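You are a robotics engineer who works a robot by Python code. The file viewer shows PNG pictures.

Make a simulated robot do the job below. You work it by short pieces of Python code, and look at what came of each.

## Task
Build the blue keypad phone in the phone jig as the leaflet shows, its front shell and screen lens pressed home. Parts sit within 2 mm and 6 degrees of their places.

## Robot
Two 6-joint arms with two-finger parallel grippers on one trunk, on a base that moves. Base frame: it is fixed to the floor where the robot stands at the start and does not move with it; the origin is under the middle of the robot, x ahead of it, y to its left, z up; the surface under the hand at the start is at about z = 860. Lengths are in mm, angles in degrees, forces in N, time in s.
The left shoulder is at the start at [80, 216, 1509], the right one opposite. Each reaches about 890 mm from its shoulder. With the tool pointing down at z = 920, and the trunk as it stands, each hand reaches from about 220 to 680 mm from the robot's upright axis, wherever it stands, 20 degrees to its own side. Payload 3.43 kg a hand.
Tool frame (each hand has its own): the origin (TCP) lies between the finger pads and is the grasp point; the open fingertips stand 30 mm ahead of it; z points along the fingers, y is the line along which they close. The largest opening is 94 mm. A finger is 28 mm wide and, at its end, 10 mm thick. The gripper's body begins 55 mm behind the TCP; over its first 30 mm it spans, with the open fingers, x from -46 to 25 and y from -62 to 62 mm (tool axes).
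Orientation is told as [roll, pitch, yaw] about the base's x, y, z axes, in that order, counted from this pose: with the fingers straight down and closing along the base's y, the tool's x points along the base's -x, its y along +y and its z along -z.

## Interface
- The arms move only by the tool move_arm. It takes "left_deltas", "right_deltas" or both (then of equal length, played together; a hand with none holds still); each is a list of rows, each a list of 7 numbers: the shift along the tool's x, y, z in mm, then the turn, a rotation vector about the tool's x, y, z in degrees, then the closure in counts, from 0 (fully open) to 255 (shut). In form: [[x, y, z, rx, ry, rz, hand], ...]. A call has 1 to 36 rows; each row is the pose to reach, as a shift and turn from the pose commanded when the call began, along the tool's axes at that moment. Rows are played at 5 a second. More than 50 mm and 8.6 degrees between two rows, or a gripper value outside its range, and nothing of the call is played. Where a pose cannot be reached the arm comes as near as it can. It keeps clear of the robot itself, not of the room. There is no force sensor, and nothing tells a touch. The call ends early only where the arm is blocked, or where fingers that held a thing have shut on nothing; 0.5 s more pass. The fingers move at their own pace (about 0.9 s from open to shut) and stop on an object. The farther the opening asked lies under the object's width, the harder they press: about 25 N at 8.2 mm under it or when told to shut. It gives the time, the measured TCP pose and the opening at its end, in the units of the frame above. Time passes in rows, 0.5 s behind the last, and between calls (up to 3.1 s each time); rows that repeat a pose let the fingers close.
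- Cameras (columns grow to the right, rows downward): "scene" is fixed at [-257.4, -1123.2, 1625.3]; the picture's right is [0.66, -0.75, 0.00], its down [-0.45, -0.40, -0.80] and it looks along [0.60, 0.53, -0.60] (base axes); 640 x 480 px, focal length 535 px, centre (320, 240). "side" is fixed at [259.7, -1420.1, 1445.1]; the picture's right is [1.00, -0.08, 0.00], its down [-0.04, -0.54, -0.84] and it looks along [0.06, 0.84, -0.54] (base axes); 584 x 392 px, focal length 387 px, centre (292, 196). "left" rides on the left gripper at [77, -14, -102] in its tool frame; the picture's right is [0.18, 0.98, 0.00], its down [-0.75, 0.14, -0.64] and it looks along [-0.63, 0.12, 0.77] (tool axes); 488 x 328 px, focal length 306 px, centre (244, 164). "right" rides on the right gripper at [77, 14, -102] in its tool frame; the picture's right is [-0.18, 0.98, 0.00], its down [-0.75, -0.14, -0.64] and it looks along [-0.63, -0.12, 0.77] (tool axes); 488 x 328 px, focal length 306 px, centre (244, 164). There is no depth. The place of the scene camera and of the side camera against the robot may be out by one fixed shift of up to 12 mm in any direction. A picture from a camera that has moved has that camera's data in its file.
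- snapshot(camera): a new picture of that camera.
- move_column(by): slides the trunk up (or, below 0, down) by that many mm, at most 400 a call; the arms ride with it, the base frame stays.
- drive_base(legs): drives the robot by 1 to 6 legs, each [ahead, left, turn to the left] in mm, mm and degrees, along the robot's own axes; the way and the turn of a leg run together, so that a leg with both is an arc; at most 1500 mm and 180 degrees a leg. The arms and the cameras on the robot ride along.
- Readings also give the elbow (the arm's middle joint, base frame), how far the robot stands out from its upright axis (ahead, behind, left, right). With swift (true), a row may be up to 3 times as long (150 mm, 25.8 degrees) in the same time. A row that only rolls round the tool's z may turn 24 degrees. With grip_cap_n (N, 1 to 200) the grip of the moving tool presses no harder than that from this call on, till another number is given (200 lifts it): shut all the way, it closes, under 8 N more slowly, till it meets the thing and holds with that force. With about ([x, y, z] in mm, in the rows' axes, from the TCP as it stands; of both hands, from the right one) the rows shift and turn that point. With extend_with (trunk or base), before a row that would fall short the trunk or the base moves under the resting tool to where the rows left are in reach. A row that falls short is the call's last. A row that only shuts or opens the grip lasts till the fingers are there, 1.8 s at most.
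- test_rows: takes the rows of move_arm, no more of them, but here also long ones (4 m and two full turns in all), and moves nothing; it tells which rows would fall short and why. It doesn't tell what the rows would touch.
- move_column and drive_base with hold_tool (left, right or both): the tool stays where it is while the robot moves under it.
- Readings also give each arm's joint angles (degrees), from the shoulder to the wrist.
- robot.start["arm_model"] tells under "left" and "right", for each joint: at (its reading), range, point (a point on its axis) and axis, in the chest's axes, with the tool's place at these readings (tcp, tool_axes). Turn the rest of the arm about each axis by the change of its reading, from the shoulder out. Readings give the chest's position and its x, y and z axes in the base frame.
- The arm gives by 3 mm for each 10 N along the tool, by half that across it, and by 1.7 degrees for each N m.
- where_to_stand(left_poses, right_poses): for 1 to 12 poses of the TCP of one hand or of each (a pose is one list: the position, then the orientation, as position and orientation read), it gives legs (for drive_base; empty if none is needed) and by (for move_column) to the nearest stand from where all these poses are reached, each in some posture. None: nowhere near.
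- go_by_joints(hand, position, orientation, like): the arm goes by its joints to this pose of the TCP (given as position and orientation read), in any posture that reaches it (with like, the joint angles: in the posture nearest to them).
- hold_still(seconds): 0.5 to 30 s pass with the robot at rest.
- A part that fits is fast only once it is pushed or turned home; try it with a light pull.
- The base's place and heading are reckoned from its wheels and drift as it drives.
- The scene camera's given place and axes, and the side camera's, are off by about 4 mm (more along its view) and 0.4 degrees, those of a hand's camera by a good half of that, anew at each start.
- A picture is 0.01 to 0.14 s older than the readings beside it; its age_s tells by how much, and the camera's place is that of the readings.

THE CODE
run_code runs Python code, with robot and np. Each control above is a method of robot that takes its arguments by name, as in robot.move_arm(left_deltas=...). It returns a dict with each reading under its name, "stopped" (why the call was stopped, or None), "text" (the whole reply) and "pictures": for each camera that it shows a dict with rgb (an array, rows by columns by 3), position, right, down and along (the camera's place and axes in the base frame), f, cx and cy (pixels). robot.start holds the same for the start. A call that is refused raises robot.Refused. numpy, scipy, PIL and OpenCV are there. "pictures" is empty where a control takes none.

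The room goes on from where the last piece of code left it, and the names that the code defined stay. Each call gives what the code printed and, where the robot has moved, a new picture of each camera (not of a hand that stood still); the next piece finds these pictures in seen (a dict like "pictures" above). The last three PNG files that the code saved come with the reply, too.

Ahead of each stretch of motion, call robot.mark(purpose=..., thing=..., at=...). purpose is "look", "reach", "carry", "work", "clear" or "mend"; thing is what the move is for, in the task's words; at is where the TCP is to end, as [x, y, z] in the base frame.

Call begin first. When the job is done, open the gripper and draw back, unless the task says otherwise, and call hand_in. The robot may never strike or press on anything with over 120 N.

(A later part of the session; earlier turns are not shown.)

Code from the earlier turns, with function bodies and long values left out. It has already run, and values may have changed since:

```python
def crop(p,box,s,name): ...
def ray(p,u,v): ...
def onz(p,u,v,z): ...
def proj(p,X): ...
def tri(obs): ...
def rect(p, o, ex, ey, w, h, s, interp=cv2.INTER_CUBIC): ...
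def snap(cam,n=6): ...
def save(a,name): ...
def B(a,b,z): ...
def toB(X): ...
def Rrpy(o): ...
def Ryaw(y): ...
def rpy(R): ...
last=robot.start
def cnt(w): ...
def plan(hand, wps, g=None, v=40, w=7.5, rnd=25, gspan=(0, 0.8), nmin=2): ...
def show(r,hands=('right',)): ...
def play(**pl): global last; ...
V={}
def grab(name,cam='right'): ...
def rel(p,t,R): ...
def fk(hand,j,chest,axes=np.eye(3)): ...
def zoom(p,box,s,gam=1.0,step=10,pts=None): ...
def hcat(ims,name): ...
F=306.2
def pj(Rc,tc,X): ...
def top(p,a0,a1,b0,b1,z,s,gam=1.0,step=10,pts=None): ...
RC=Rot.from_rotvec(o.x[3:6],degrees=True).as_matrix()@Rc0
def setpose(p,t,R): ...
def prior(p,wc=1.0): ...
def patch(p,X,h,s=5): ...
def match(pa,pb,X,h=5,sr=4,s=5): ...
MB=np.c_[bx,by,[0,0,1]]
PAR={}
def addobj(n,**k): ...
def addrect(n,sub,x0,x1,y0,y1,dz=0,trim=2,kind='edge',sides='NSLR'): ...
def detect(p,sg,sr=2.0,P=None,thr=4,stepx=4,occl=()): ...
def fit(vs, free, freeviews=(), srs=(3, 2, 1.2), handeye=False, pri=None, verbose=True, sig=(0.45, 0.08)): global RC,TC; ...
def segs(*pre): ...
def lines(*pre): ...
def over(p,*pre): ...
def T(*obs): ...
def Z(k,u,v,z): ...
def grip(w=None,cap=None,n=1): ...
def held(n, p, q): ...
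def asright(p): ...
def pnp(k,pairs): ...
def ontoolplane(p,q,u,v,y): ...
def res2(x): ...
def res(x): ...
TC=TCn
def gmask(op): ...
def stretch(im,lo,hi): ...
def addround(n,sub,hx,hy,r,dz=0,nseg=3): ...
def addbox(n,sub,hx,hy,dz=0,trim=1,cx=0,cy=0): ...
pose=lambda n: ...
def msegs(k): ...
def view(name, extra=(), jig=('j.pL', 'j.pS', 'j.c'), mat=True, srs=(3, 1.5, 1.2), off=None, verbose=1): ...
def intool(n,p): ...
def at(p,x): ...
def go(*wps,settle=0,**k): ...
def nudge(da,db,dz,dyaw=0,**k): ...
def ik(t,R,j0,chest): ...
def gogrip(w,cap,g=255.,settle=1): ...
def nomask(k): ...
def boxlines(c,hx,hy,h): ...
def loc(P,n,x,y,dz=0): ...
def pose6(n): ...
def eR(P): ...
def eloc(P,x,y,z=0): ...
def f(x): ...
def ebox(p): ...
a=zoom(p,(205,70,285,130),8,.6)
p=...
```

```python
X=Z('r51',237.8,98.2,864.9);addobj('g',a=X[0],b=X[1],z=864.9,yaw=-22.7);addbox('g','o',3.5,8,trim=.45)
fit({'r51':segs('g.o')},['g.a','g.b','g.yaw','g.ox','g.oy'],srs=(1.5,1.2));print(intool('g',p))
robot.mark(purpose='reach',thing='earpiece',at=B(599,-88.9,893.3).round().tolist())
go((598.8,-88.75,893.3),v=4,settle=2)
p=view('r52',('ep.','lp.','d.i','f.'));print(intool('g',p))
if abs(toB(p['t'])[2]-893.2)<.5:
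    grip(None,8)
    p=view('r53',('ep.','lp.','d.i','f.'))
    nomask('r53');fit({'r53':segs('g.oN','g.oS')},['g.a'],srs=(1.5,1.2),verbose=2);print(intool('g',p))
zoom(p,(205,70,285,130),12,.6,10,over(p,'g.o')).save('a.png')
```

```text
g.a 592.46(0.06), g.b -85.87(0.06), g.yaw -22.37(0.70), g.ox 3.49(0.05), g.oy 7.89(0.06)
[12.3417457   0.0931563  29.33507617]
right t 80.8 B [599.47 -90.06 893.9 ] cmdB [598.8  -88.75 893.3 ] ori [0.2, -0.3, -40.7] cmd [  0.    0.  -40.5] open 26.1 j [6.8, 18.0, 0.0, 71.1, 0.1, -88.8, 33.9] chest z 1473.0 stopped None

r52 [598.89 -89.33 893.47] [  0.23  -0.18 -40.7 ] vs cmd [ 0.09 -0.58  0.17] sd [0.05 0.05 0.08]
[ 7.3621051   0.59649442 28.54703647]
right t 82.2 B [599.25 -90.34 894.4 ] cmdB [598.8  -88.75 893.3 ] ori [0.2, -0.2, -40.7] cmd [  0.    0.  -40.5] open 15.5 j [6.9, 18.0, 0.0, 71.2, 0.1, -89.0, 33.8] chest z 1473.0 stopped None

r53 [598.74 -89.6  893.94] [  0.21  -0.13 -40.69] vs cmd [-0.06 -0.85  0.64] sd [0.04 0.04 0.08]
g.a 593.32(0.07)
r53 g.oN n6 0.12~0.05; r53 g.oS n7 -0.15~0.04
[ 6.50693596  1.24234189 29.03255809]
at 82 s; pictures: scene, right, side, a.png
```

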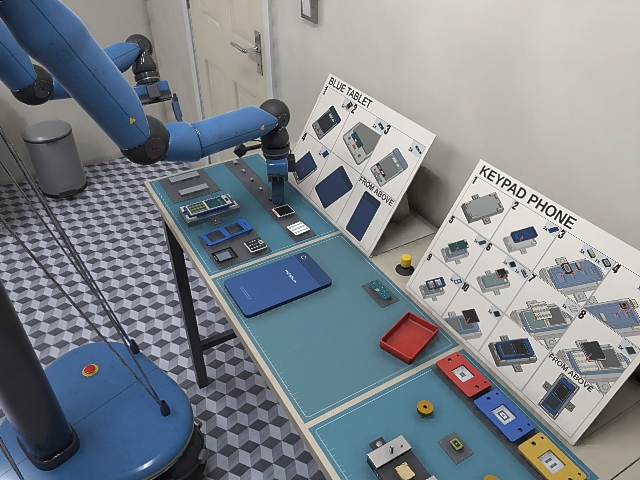

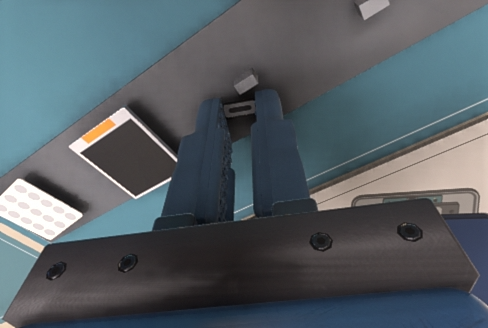

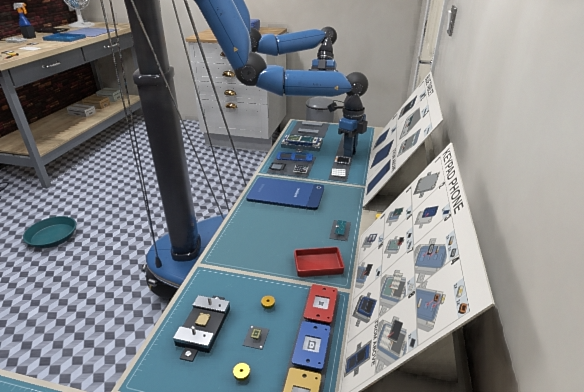

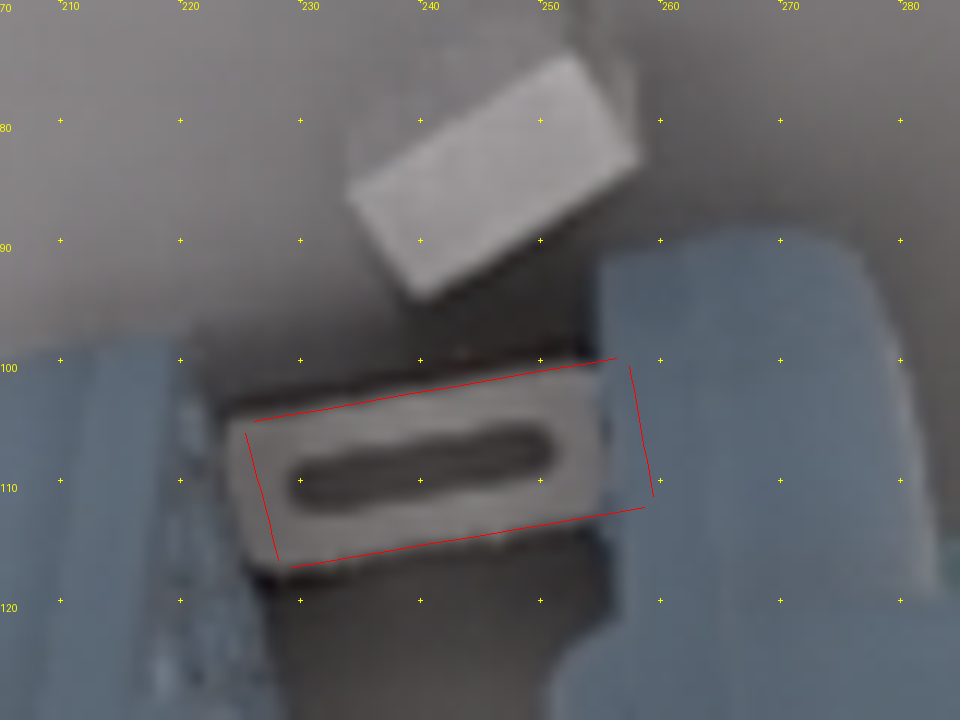

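```python
def inhand(u,v,z):
    d=RC@np.array([(u-244)/F,(v-164)/F,1]);return (TC+d*(z-TC[2])/d[2]).round(2)
for z in (27.6,28.5,29): print(inhand(240.2,109.1,z))
hg=np.array([6.85,.15,28.4]);tg=loc(PAR,'p',47.25,0);print(tg)
robot.mark(purpose='carry',thing='earpiece',at=B(tg[0]+6.85,tg[1],916.7).round().tolist())
A=tg[0]+hg[0]-.3;Bb=tg[1]-hg[1]+.1
go((598.8,-88.75,930),(A,Bb,930,-17.7),(A,Bb,920),v=28,rnd=14,settle=3)
p=view('r54',('p.','s.o'),off=(.3,-.1,-.6))
print('part',at(p,hg).round(2),'target',tg.round(2))
zoom(p,(170,40,310,150),9,.7,10,over(p,'p.e','p.o','p.d')).save('a.png')
```

```text
[ 7.33  0.23 27.6 ]
[ 6.83  0.12 28.5 ]
[ 6.55  0.06 29.  ]
[473.13786804 -49.01027457 886.49402319]
right t 84.7 B [479.84 -48.39 919.9 ] cmdB [479.69 -49.06 920.  ] ori [0.0, 0.1, -17.8] cmd [  0.    0.  -17.7] open 15.5 j [-3.2, 1.0, 0.0, 98.1, 0.1, -99.1, 21.0] chest z 1473.0 stopped None

r54 [479.88 -48.28 919.94] [  0.05   0.05 -17.81] vs cmd [ 0.2   0.78 -0.06] sd [0.06 0.04 0.08]
part [473.01 -48.12 891.55] target [473.14 -49.01 886.49]
at 85 s; pictures: scene, right, side, a.png
```

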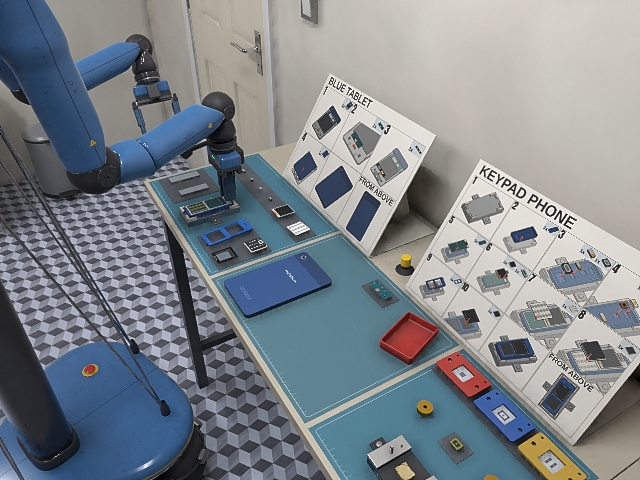

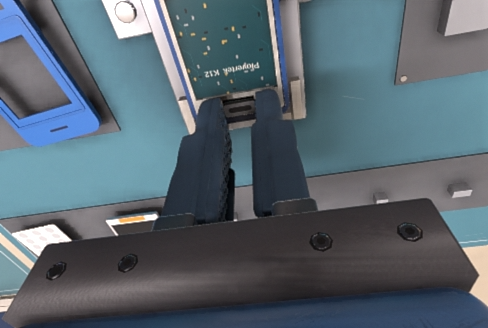

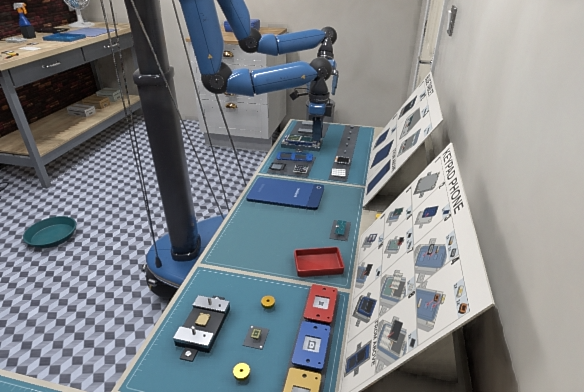

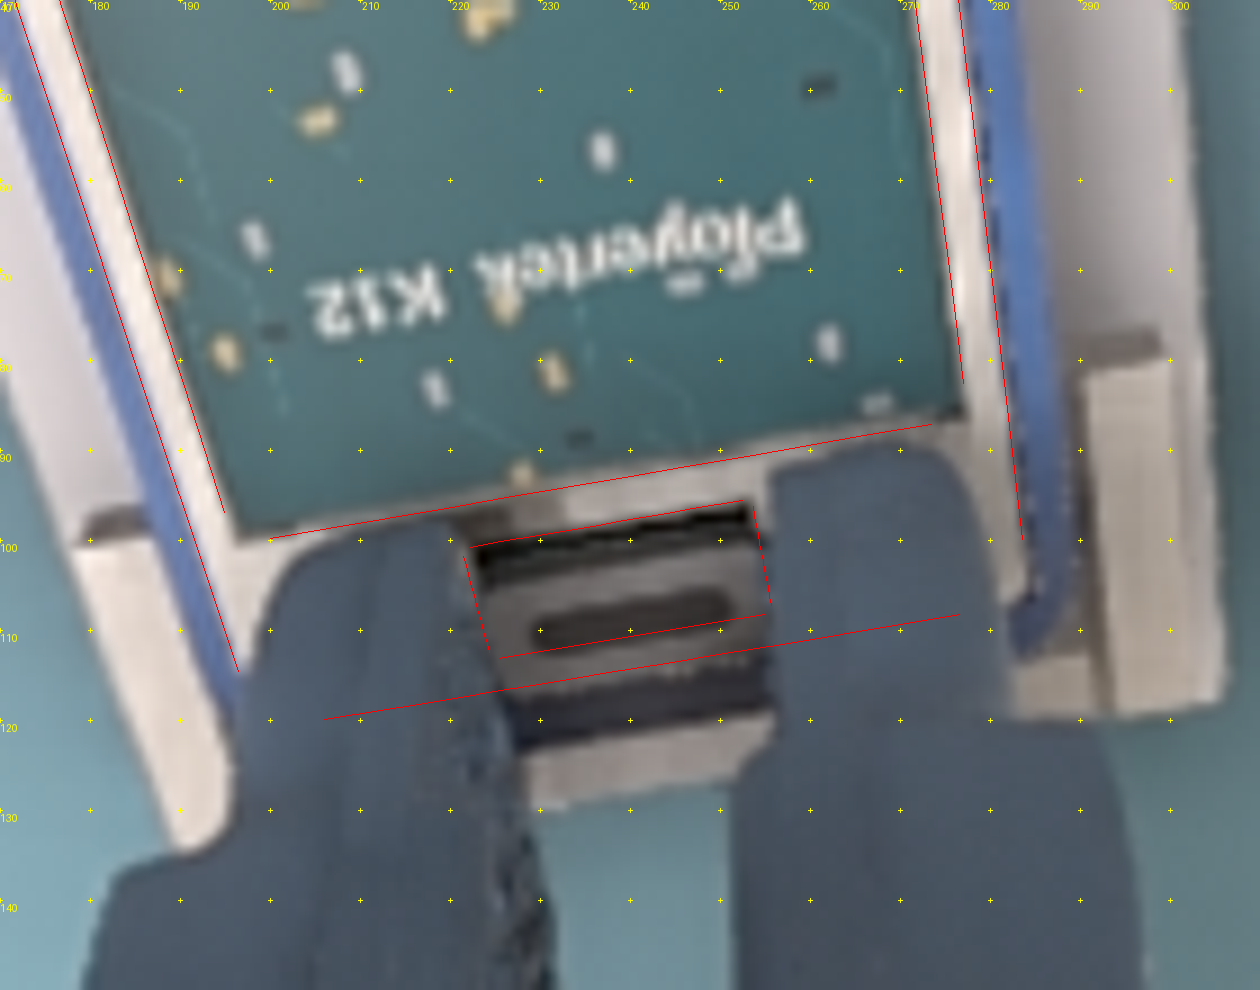

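```python
fit({k:segs('p.e') for k in ['r44']},[],[]) if 0 else None
fit({'r47':segs('p.e'),'r54':segs('p.eS')},['p.ex','p.ey','p.ecx','p.ecy'],srs=(1.2,1.2))
tg=loc(PAR,'p',PAR['p.ecx'],0)
nudge(.25,-.7,-1.5,settle=2)
bs=('p.oL','p.oR','p.d','p.k','s.oL','s.oR')
p=view('r55',bs)
print('part',at(p,hg).round(2),'target',tg.round(2))
```

```text
p.ex 3.61(0.07), p.ey 8.13(0.07), p.ecx 47.29(0.07), p.ecy 0.07(0.07)
right t 85.6 B [480.81 -50.07 918.5 ] cmdB [479.94 -49.76 918.5 ] ori [0.0, 0.1, -17.8] cmd [  0.    0.  -17.7] open 15.5 j [-3.0, 1.0, 0.0, 97.7, 0.1, -98.7, 20.8] chest z 1473.0 stopped None

r55 [480.54 -49.6  917.57] [  0.05   0.03 -17.84] vs cmd [ 0.61  0.16 -0.93] sd [0.07 0.04 0.07]
part [473.68 -49.44 889.18] target [473.17 -49.01 886.49]
at 86 s; pictures: scene, side
```

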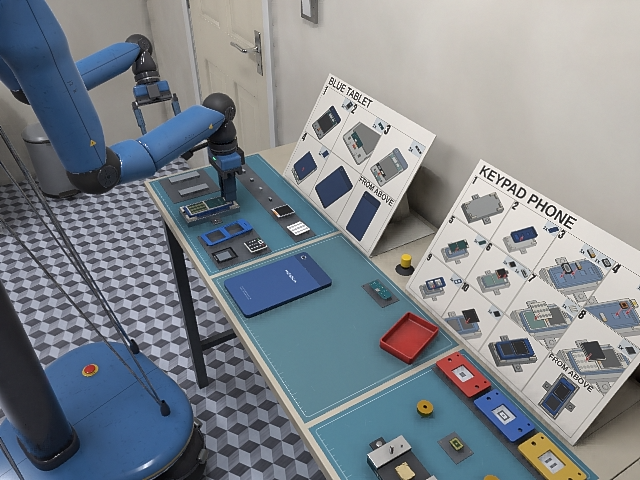

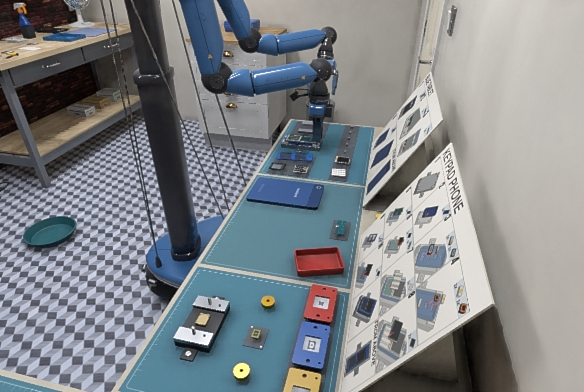

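```python
nudge(-.3,.3,-.5,settle=2)
p=view('r56',bs)
print('part',at(p,hg).round(2),'target',tg.round(2))
hcat([zoom(V['r55'],(210,85,270,130),11,.6,10),zoom(p,(210,85,270,130),11,.6,10,over(p,'p.e'))],'a.png')
```

```text
right t 86.3 B [480.78 -49.98 918.6 ] cmdB [479.64 -49.46 918.  ] ori [0.0, 0.1, -17.8] cmd [  0.    0.  -17.7] open 15.5 j [-3.0, 1.0, 0.0, 97.7, 0.1, -98.7, 20.8] chest z 1473.0 stopped None

r56 [480.58 -49.56 917.73] [  0.04   0.02 -17.85] vs cmd [ 0.94 -0.1  -0.27] sd [0.07 0.04 0.08]
part [473.72 -49.41 889.33] target [473.17 -49.01 886.49]
at 86 s; pictures: scene, side, a.png
```

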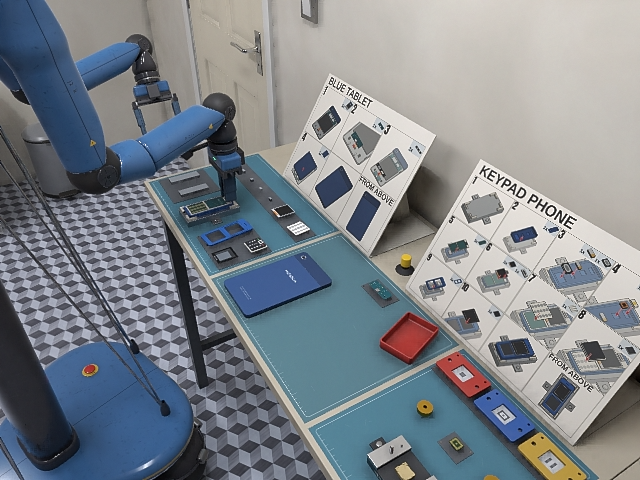

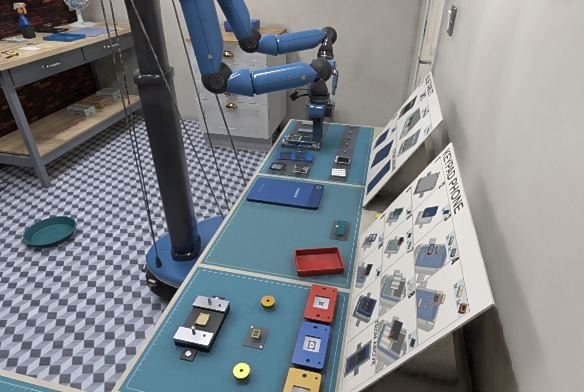

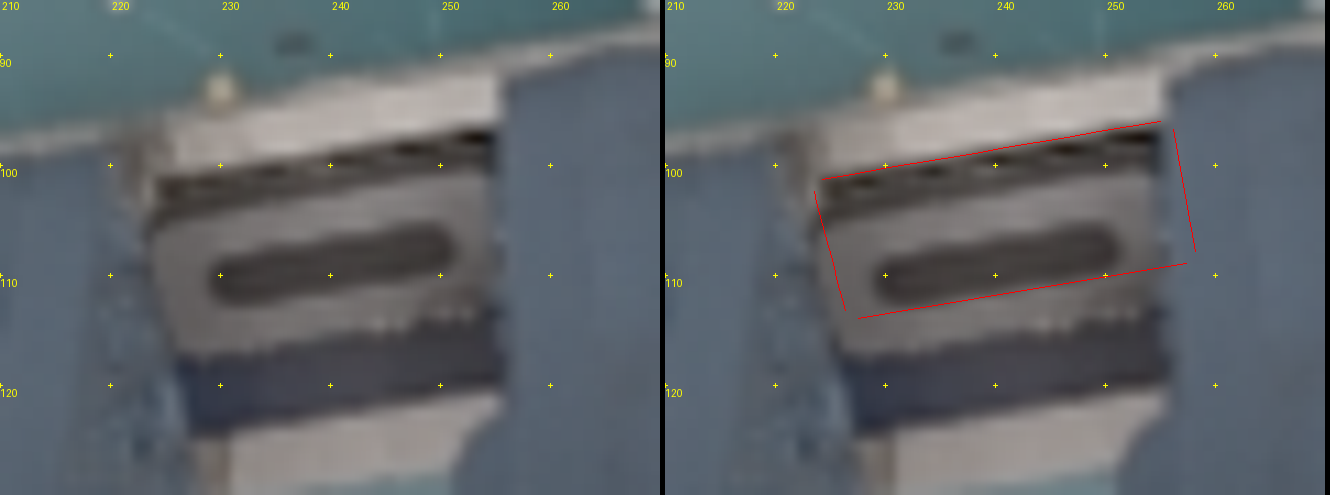

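```python
nudge(-.35,.3,.1,settle=2)
p=view('r57',('s.oL','s.oR'))
fit({'r57':segs('p.oL','p.oR','p.d','p.eS')},['p.a','p.b'],srs=(1.5,1.2));tg=loc(PAR,'p',PAR['p.ecx'],0)
print('part',at(p,hg).round(2),'target',tg.round(2))
hcat([zoom(V['r56'],(210,85,270,130),11,.6,10),zoom(p,(210,85,270,130),11,.6,10,over(p,'p.e'))],'a.png')
```

```text
right t 87.0 B [480.68 -50.01 918.6 ] cmdB [479.29 -49.16 918.1 ] ori [0.0, 0.1, -17.8] cmd [  0.    0.  -17.7] open 15.5 j [-3.0, 1.0, 0.0, 97.7, 0.1, -98.7, 20.8] chest z 1473.0 stopped None

r57 [480.57 -49.53 917.65] [  0.02   0.01 -17.86] vs cmd [ 1.28 -0.37 -0.45] sd [0.09 0.05 0.08]
p.a 425.82(0.06), p.b -49.25(0.03)
part [473.72 -49.38 889.25] target [473.11 -48.96 886.49]
at 87 s; pictures: scene, side, a.png
```

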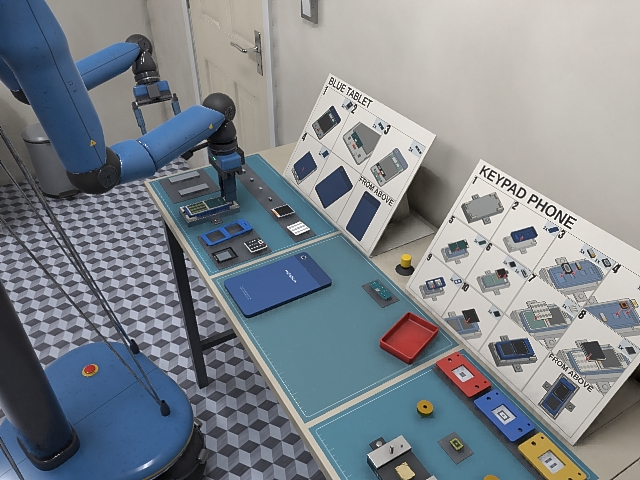

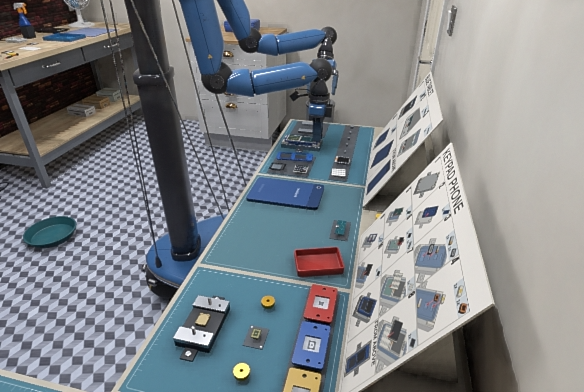

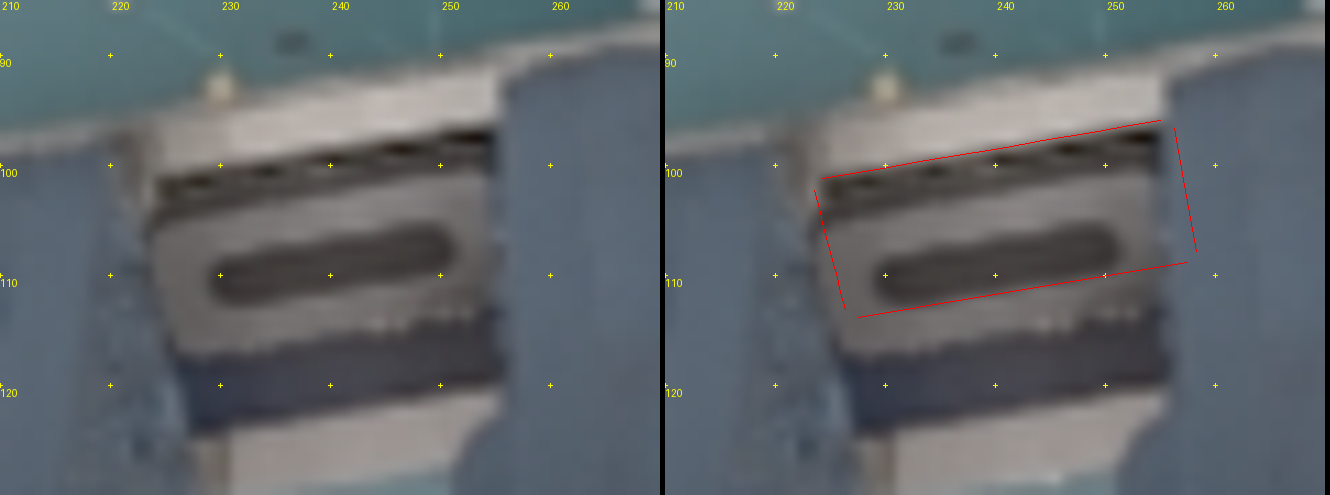

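```python
go((479.5,-49.35,919.0),v=5,nmin=1,settle=2)
p=view('r58',bs)
print('part',at(p,hg).round(2),'target',tg.round(2))
```

```text
right t 87.7 B [479.41 -50.63 918.9 ] cmdB [479.5  -49.35 919.  ] ori [0.0, 0.1, -17.8] cmd [  0.    0.  -17.7] open 15.5 j [-3.0, 0.8, 0.0, 98.0, 0.1, -98.9, 20.9] chest z 1473.0 stopped None

r58 [479.34 -49.87 918.48] [  0.07   0.03 -17.82] vs cmd [-0.16 -0.52 -0.52] sd [0.08 0.04 0.08]
part [472.48 -49.71 890.08] target [473.11 -48.96 886.49]
at 88 s; pictures: scene, side
```

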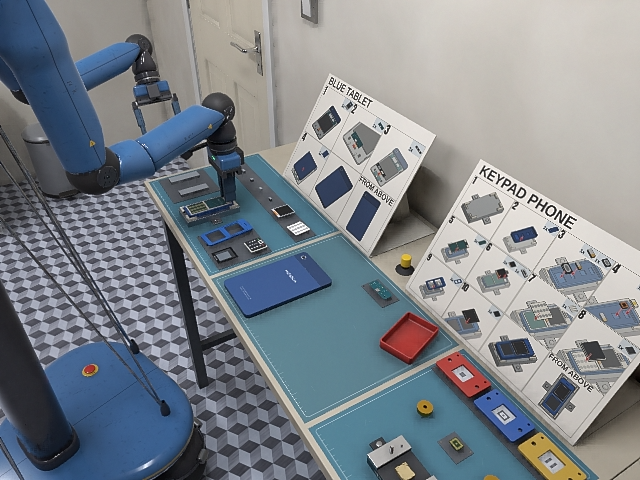

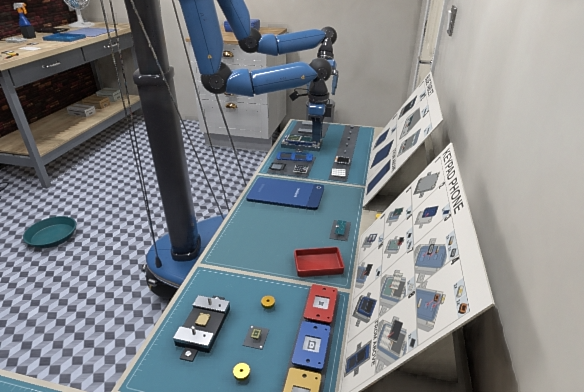

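```python
go((479.8,-48.95,919.0),v=5,nmin=1,settle=2)
p=view('r59',bs)
print('part',at(p,hg).round(2),'target',tg.round(2))
```

```text
right t 88.4 B [479.54 -50.7  918.9 ] cmdB [479.8  -48.95 919.  ] ori [0.0, 0.1, -17.8] cmd [  0.    0.  -17.7] open 15.5 j [-3.0, 0.8, 0.0, 98.0, 0.1, -98.9, 20.9] chest z 1473.0 stopped None

r59 [479.41 -49.85 918.34] [  0.06   0.03 -17.82] vs cmd [-0.39 -0.9  -0.66] sd [0.08 0.04 0.08]
part [472.55 -49.69 889.95] target [473.11 -48.96 886.49]
at 88 s; pictures: scene, side
```

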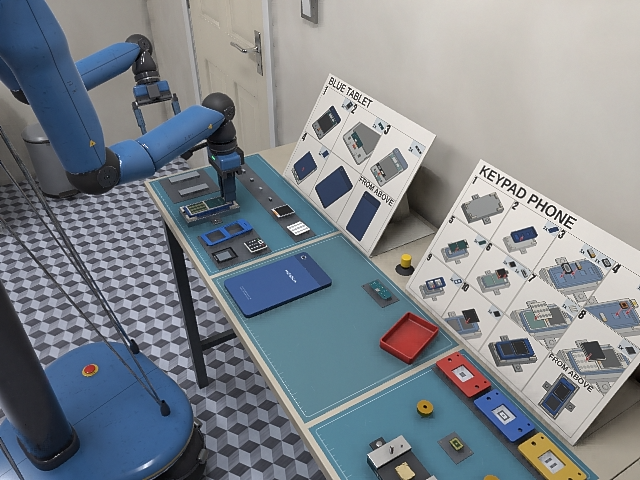

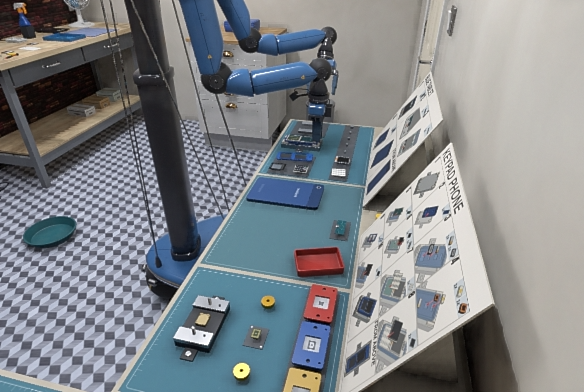

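```python
go((479.9,-48.85,918.9),v=5,nmin=1,settle=3)
p=view('r60',bs)
print('part',at(p,hg).round(2),'target',tg.round(2))
```

```text
right t 89.3 B [480.84 -49.22 918.1 ] cmdB [479.9  -48.85 918.9 ] ori [0.0, 0.1, -17.8] cmd [  0.    0.  -17.7] open 15.5 j [-3.1, 0.9, 0.0, 97.8, 0.1, -98.8, 21.0] chest z 1473.0 stopped None

r60 [479.99 -48.94 918.03] [  0.01   0.01 -17.87] vs cmd [ 0.09 -0.09 -0.87] sd [0.07 0.04 0.08]
part [473.14 -48.8  889.63] target [473.11 -48.96 886.49]
at 89 s; pictures: scene, side
```

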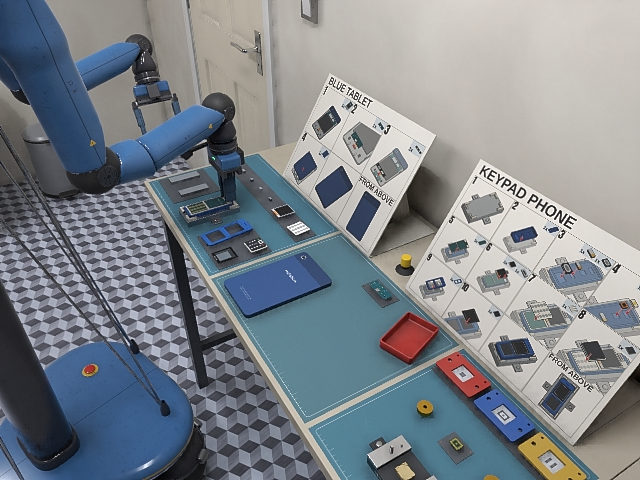

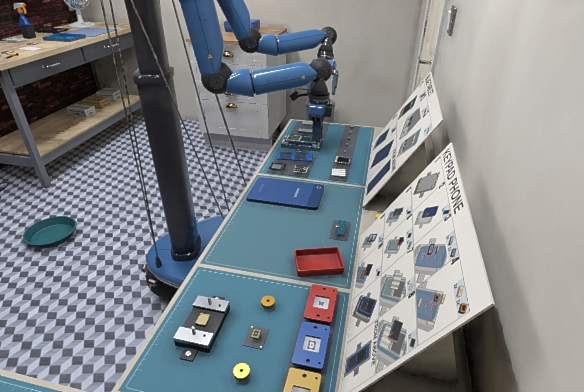

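```python
robot.mark(purpose='clear',thing='earpiece',at=B(480,-49,935).round().tolist())
grip(24)
p=view('r61',bs)
addobj('g',a=tg[0],b=tg[1],z=888,yaw=.3);fit({'r61':segs('g.o')},['g.a','g.b','g.yaw'],srs=(2,1.2),verbose=2)
zoom(p,(205,80,275,130),16,.6,10,over(p,'p.eS','g.o')).save('a.png')
addobj('d',a=581.8,ox=23.1,oy=20.4,icx=2.1)
fit({k:segs('d.','f.') for k in ['r0','r10','r48','r51','r53','r54']},pose('d')+pose('f')+['d.ox','d.oy','d.ix','d.iy','d.icx','f.ox','f.oy'],srs=(1.1,1.0))
```

```text
right t 90.1 B [479.8  -49.56 918.4 ] cmdB [479.9  -48.85 918.9 ] ori [0.0, 0.1, -17.8] cmd [  0.    0.  -17.7] open 23.4 j [-3.0, 0.9, 0.0, 98.0, 0.1, -98.9, 20.9] chest z 1473.0 stopped None

r61 [479.68 -49.69 918.73] [  0.01   0.02 -17.86] vs cmd [-0.22 -0.84 -0.17] sd [0.07 0.04 0.08]
g.a 472.08(0.08), g.b -49.05(0.10), g.yaw -0.12(1.01)
r61 g.oS n7 0.02~0.02; r61 g.oL n3 0.02~0.11
d.a 581.80(0.04), d.b -148.30(0.04), d.z 873.31(0.05), d.yaw 0.35(0.10), f.a 580.64(0.05), f.b -230.14(0.10), f.z 871.21(0.08), f.yaw 6.24(0.16), d.ox 23.13(0.04), d.oy 20.34(0.04), d.ix 19.19(0.04), d.iy 18.52(0.03), d.icx 2.23(0.05), f.ox 20.50(0.04), f.oy 20.72(0.05)
at 90 s; pictures: scene, right, side, a.png
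```

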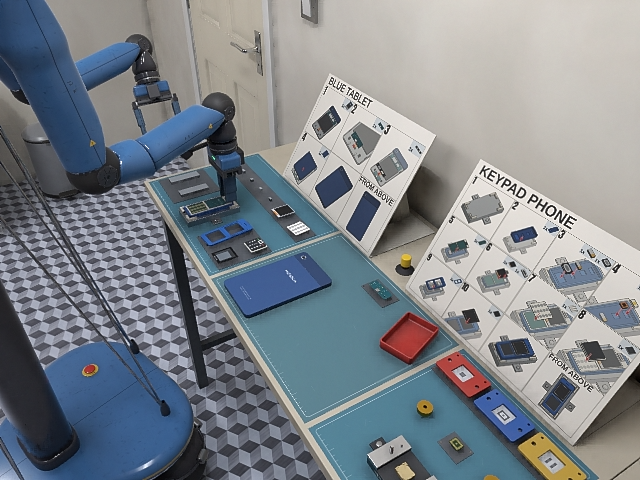

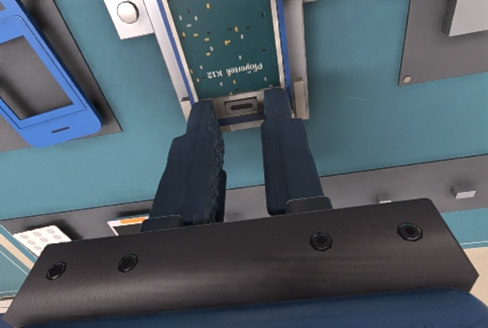

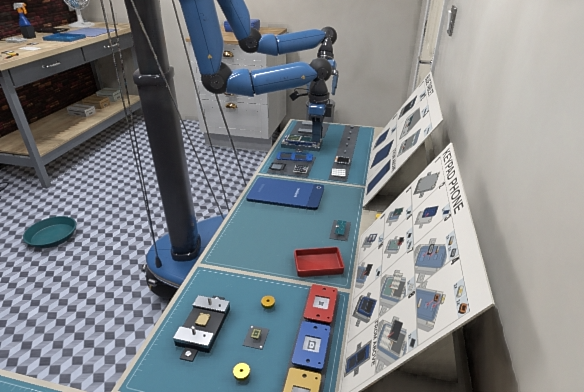

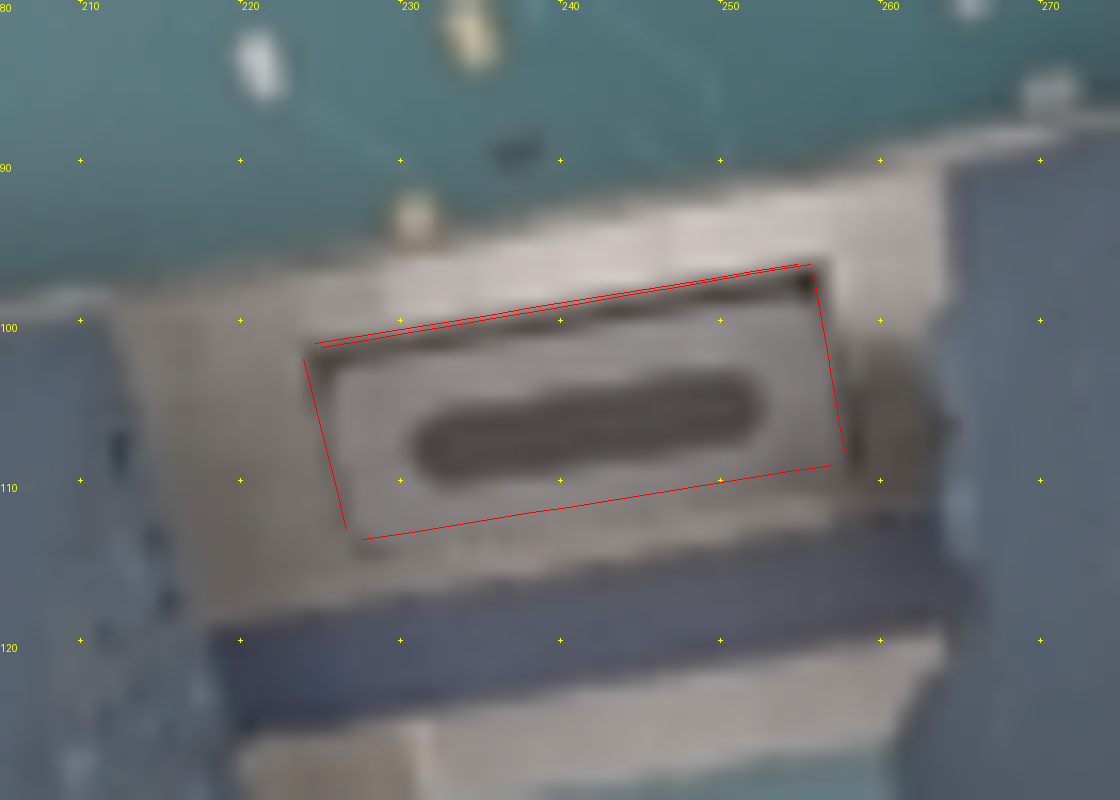

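```python
print('slot centre at z 888',Z('r61',241.7,106.7,888).round(2),'pocket',tg.round(2))
robot.mark(purpose='reach',thing='display',at=B(581.8,-148.3,901.9).round().tolist())
go((479.9,-48.85,934),(581.5,-148.1,925,-17.6),(581.5,-148.1,902),g=cnt(52),gspan=(.3,1),v=30,rnd=14,settle=2)
p=view('r62',('d.','f.','ep.'),off=(.2,-.2,0))
print(intool('d',p))
zoom(p,(0,0,488,240),3,.9,50,over(p,'d.','f.','ep.')).save('a.png')
```

```text
slot centre at z 888 [472.9  -48.86 888.  ] pocket [473.11 -48.96 886.49]
right t 92.5 B [ 580.59 -148.14  901.8 ] cmdB [ 581.5 -148.1  902. ] ori [0.0, 0.1, -17.8] cmd [  0.    0.  -17.6] open 51.4 j [13.9, 13.7, 0.0, 78.5, 0.1, -92.3, 3.9] chest z 1473.0 stopped None

r62 [ 581.94 -148.53  900.65] [  0.07   0.18 -17.81] vs cmd [ 0.44 -0.43 -1.35] sd [0.05 0.05 0.08]
[ 0.05522071  0.19689463 27.33316438]
at 93 s; pictures: scene, right, side, a.png
```

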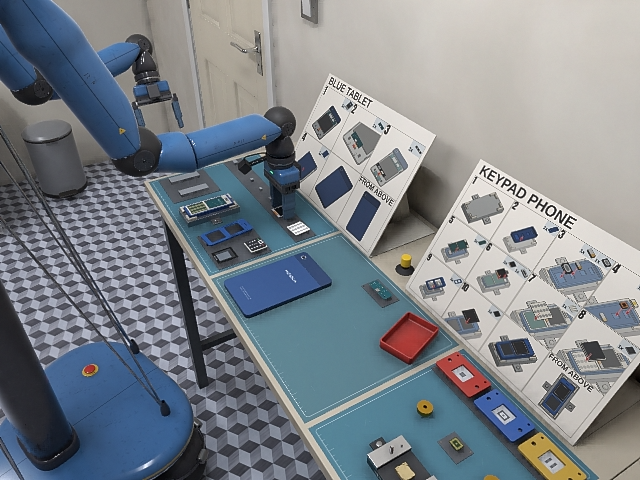

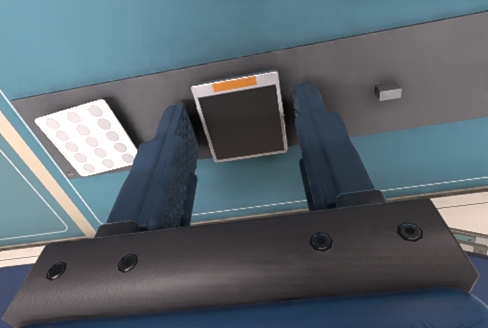

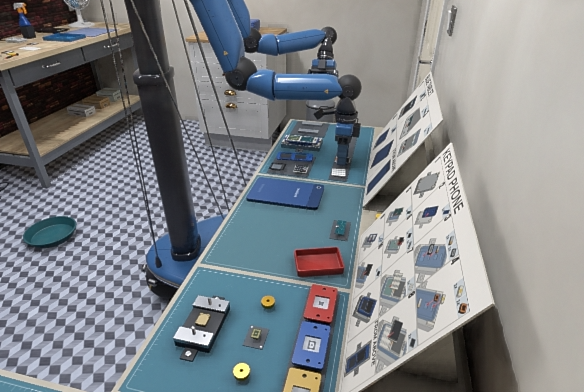

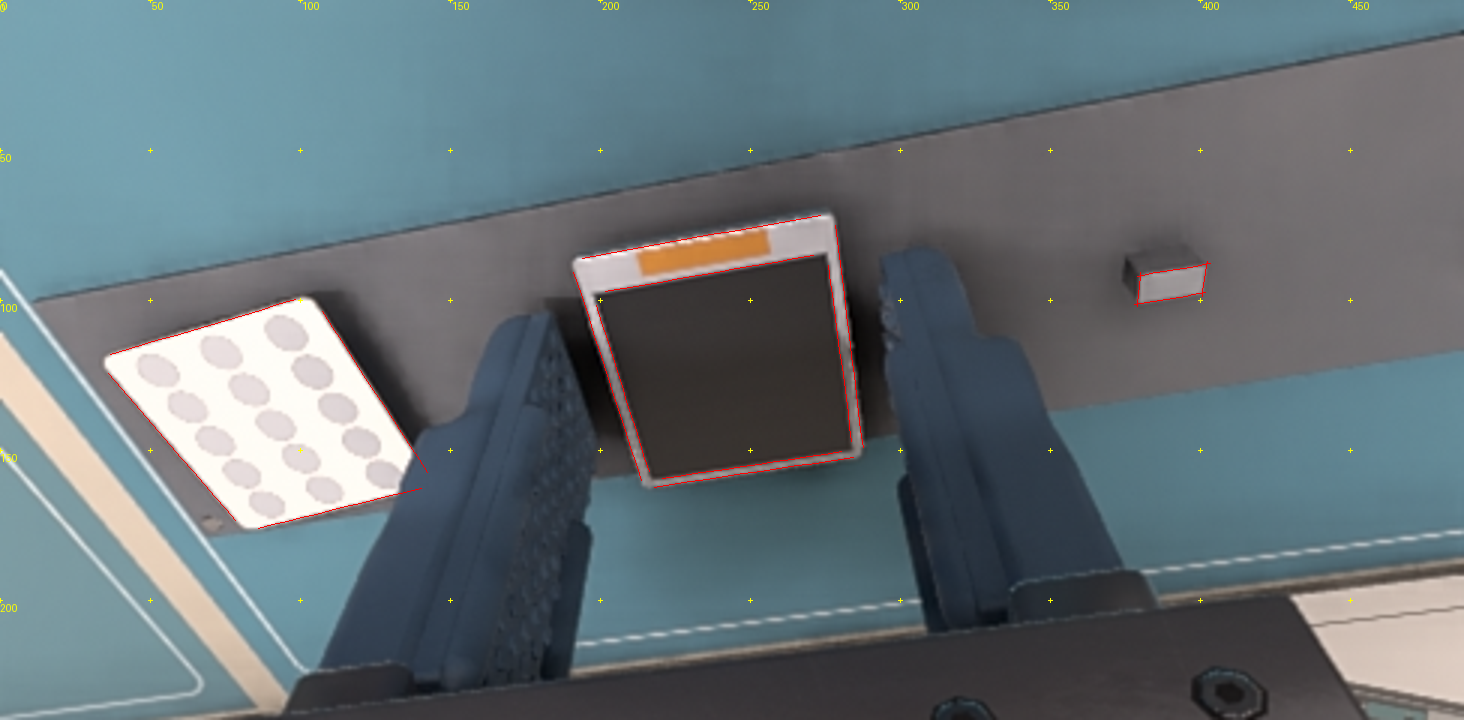

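```python
gogrip((581.5,-148.1,902.5),10)
p=view('r63',('f.','ep.'))
fit({'r63':segs('d.i','d.oS','d.oN')},pose('d'),srs=(1.5,1.2));hd=intool('d',p);print(hd,PAR['d.yaw']-18-rpy(p['Rt'])[2])
```

```text
right t 94.0 B [ 580.81 -149.12  901.3 ] cmdB [ 581.5 -148.1  902.5] ori [-0.1, 0.1, -17.8] cmd [  0.    0.  -17.6] open 39.8 j [13.9, 13.6, 0.0, 78.8, 0.1, -92.5, 3.9] chest z 1473.1 stopped None

r63 [ 581.83 -148.18  901.59] [  0.01   0.15 -17.82] vs cmd [ 0.33 -0.08 -0.91] sd [0.07 0.08 0.08]
d.a 581.54(0.17), d.b -147.88(10.00), d.z 873.93(0.25), d.yaw 0.54(0.22)
[ 0.2256548   0.28792824 27.65808704] 0.3653272785518027
at 94 s; pictures: scene, right, side
```

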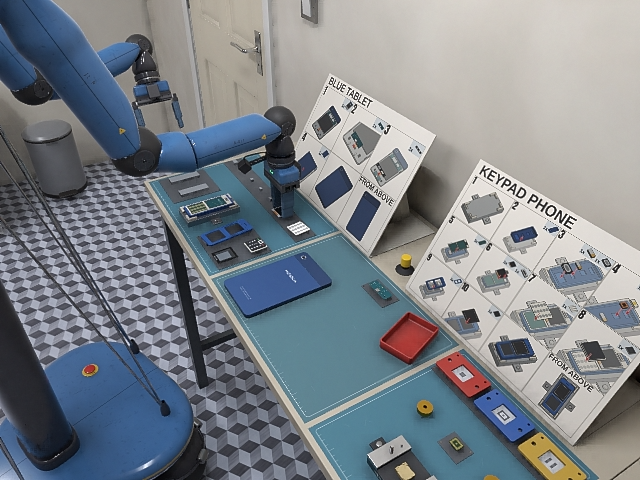

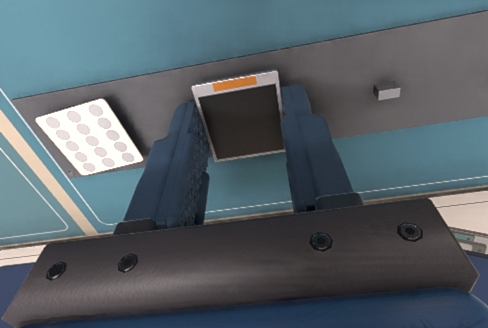

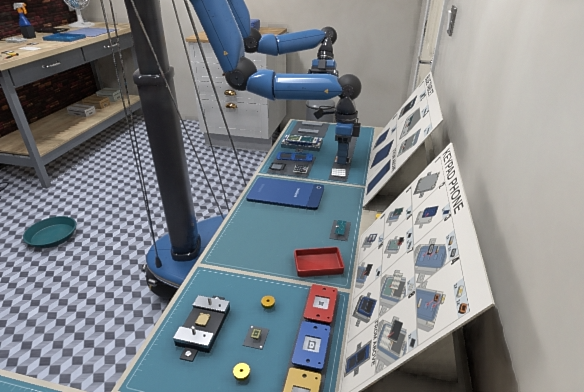

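```python
hd=np.array([.05,.15,28.0]);tg=loc(PAR,'p',18.15,0)
robot.mark(purpose='carry',thing='display',at=B(tg[0],tg[1],917).round().tolist())
A=tg[0]+hd[0]-.2;Bb=tg[1]-hd[1]+.2
go((581.5,-148.1,933),(A,Bb,933),(A,Bb,919.5),v=28,rnd=12,settle=5)
bs=('p.oL','p.oR','p.oS','p.k','s.oL','s.oR')
p=view('r64',bs,off=(.2,-.2,-.7))
print('part',at(p,hd).round(2),'target',tg.round(2))
zoom(p,(150,40,330,190),7,.7,10,over(p,'p.d','p.k')).save('a.png')
```

```text
right t 97.1 B [442.77 -49.5  919.9 ] cmdB [443.82 -49.09 919.5 ] ori [-0.1, 0.2, -17.8] cmd [  0.    0.  -17.6] open 40.0 j [-5.4, -4.4, 0.0, 103.8, 0.1, -99.5, 23.2] chest z 1473.0 stopped None

r64 [443.37 -49.25 919.56] [  0.05   0.15 -17.82] vs cmd [-0.45 -0.16  0.06] sd [0.07 0.04 0.09]
part [443.24 -49.08 891.57] target [443.97 -49.14 886.49]
at 97 s; pictures: scene, right, side, a.png
```

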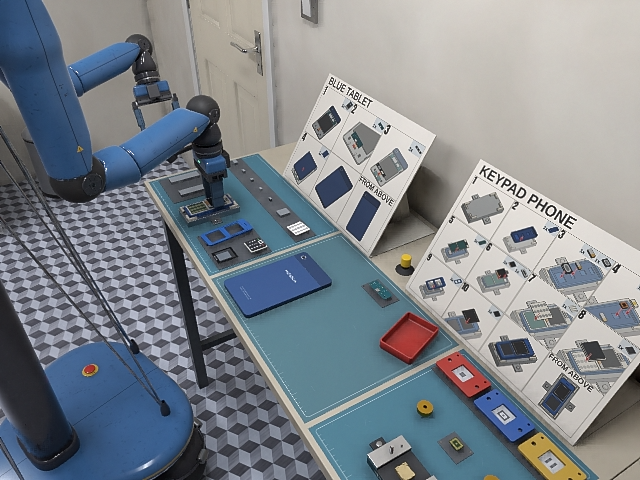

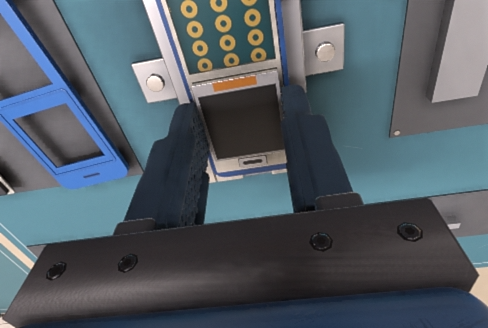

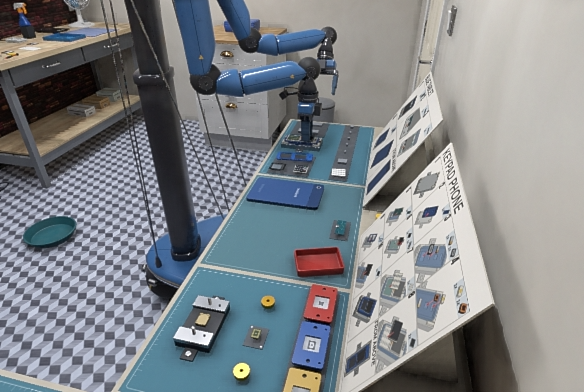

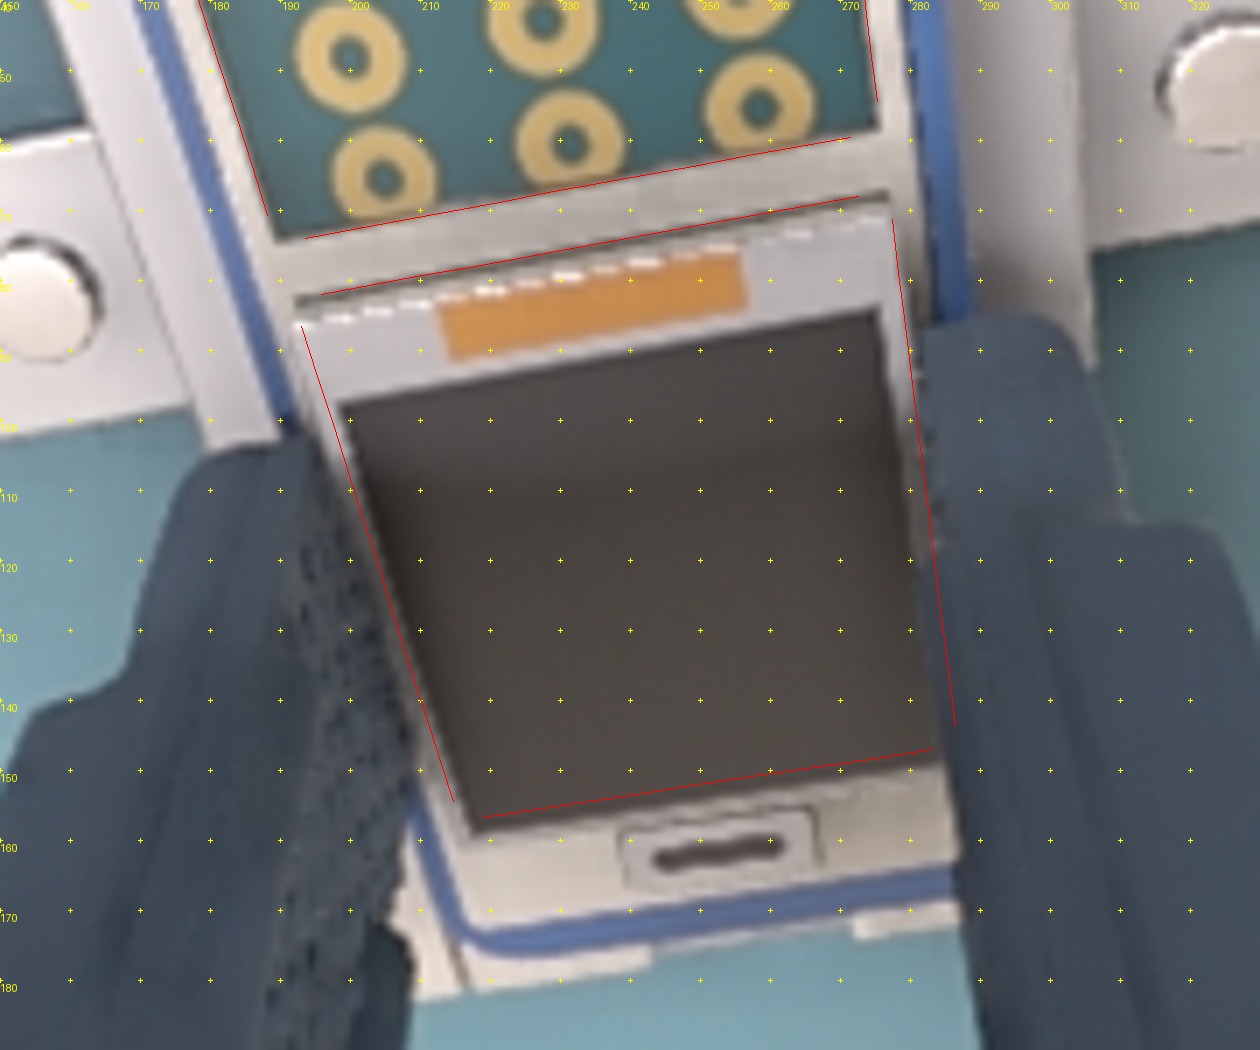

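```python
T(('r61',241.7,106.7),('r64',252.7,161.9))
nudge(.4,-.1,-.9,settle=3)
p=view('r65',bs)
print('part',at(p,hd).round(2),'target',tg.round(2))
```

```text
[472.61 -48.81 888.53] [[-0.0, 0.0], [0.0, -0.0]]
right t 98.0 B [445.01 -49.93 917.8 ] cmdB [444.22 -49.19 918.6 ] ori [-0.1, 0.1, -17.8] cmd [  0.    0.  -17.6] open 40.0 j [-5.2, -4.3, 0.0, 103.5, 0.1, -99.3, 23.1] chest z 1473.0 stopped None

r65 [444.49 -49.69 918.24] [  0.05   0.12 -17.82] vs cmd [ 0.27 -0.51 -0.36] sd [0.07 0.04 0.09]
part [444.38 -49.52 890.24] target [443.97 -49.14 886.49]
at 98 s; pictures: scene, side
```

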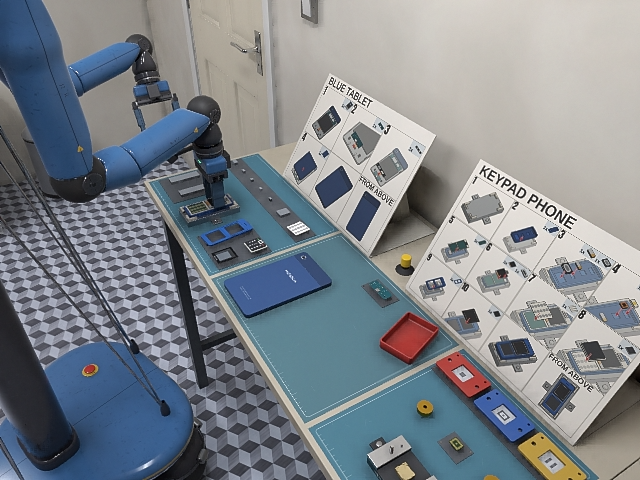

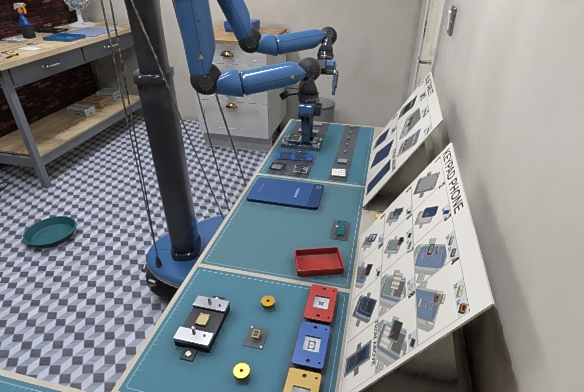

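```python
nudge(-.22,.25,0,settle=2)
p=view('r66',bs)
print('part',at(p,hd).round(2),'target',tg.round(2))
```

```text
right t 98.7 B [444.91 -49.96 917.8 ] cmdB [444.   -48.94 918.6 ] ori [-0.1, 0.2, -17.8] cmd [  0.    0.  -17.6] open 40.0 j [-5.2, -4.3, 0.0, 103.5, 0.1, -99.3, 23.1] chest z 1473.0 stopped None

r66 [444.34 -49.71 918.25] [  0.04   0.14 -17.82] vs cmd [ 0.34 -0.77 -0.35] sd [0.07 0.04 0.09]
part [444.22 -49.54 890.25] target [443.97 -49.14 886.49]
at 99 s; pictures: scene, side
```

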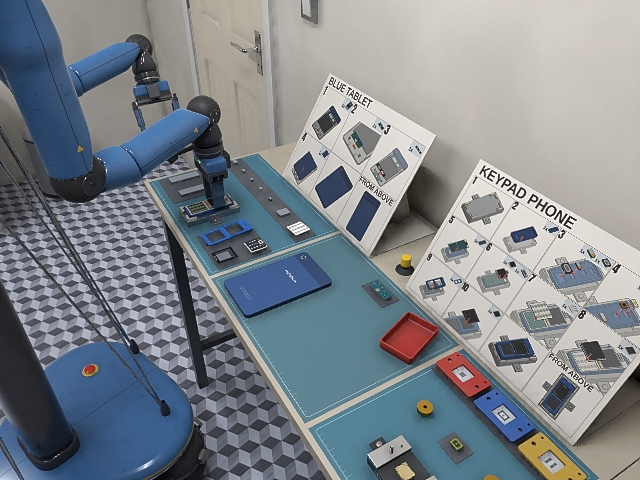

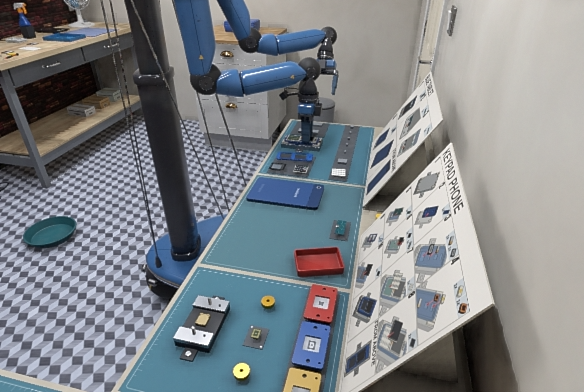

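```python
nudge(0,.05,-1.2,v=.6,nmin=3,settle=1)
p=view('r67',bs)
print('part',at(p,hd).round(2),'target',tg.round(2))
addobj('d',**dict(zip('abz',at(p,hd))));fit({'r67':segs('d.i')},['d.a','d.yaw'],srs=(1.5,1.2),verbose=2)
```

```text
right t 100.0 B [444.26 -48.91 917.  ] cmdB [444.   -48.89 917.4 ] ori [-0.1, 0.2, -17.8] cmd [  0.    0.  -17.6] open 40.0 j [-5.4, -4.3, 0.0, 103.3, 0.1, -99.1, 23.2] chest z 1473.0 stopped None

r67 [444.04 -49.28 917.25] [  0.06   0.16 -17.82] vs cmd [ 0.03 -0.39 -0.15] sd [0.07 0.04 0.09]
part [443.9  -49.1  889.25] target [443.97 -49.14 886.49]
d.a 443.94(0.06), d.yaw 0.54(0.34)
r67 d.iN n16 0.12~0.06; r67 d.iS n16 -0.09~0.02
at 100 s; pictures: scene, side
```

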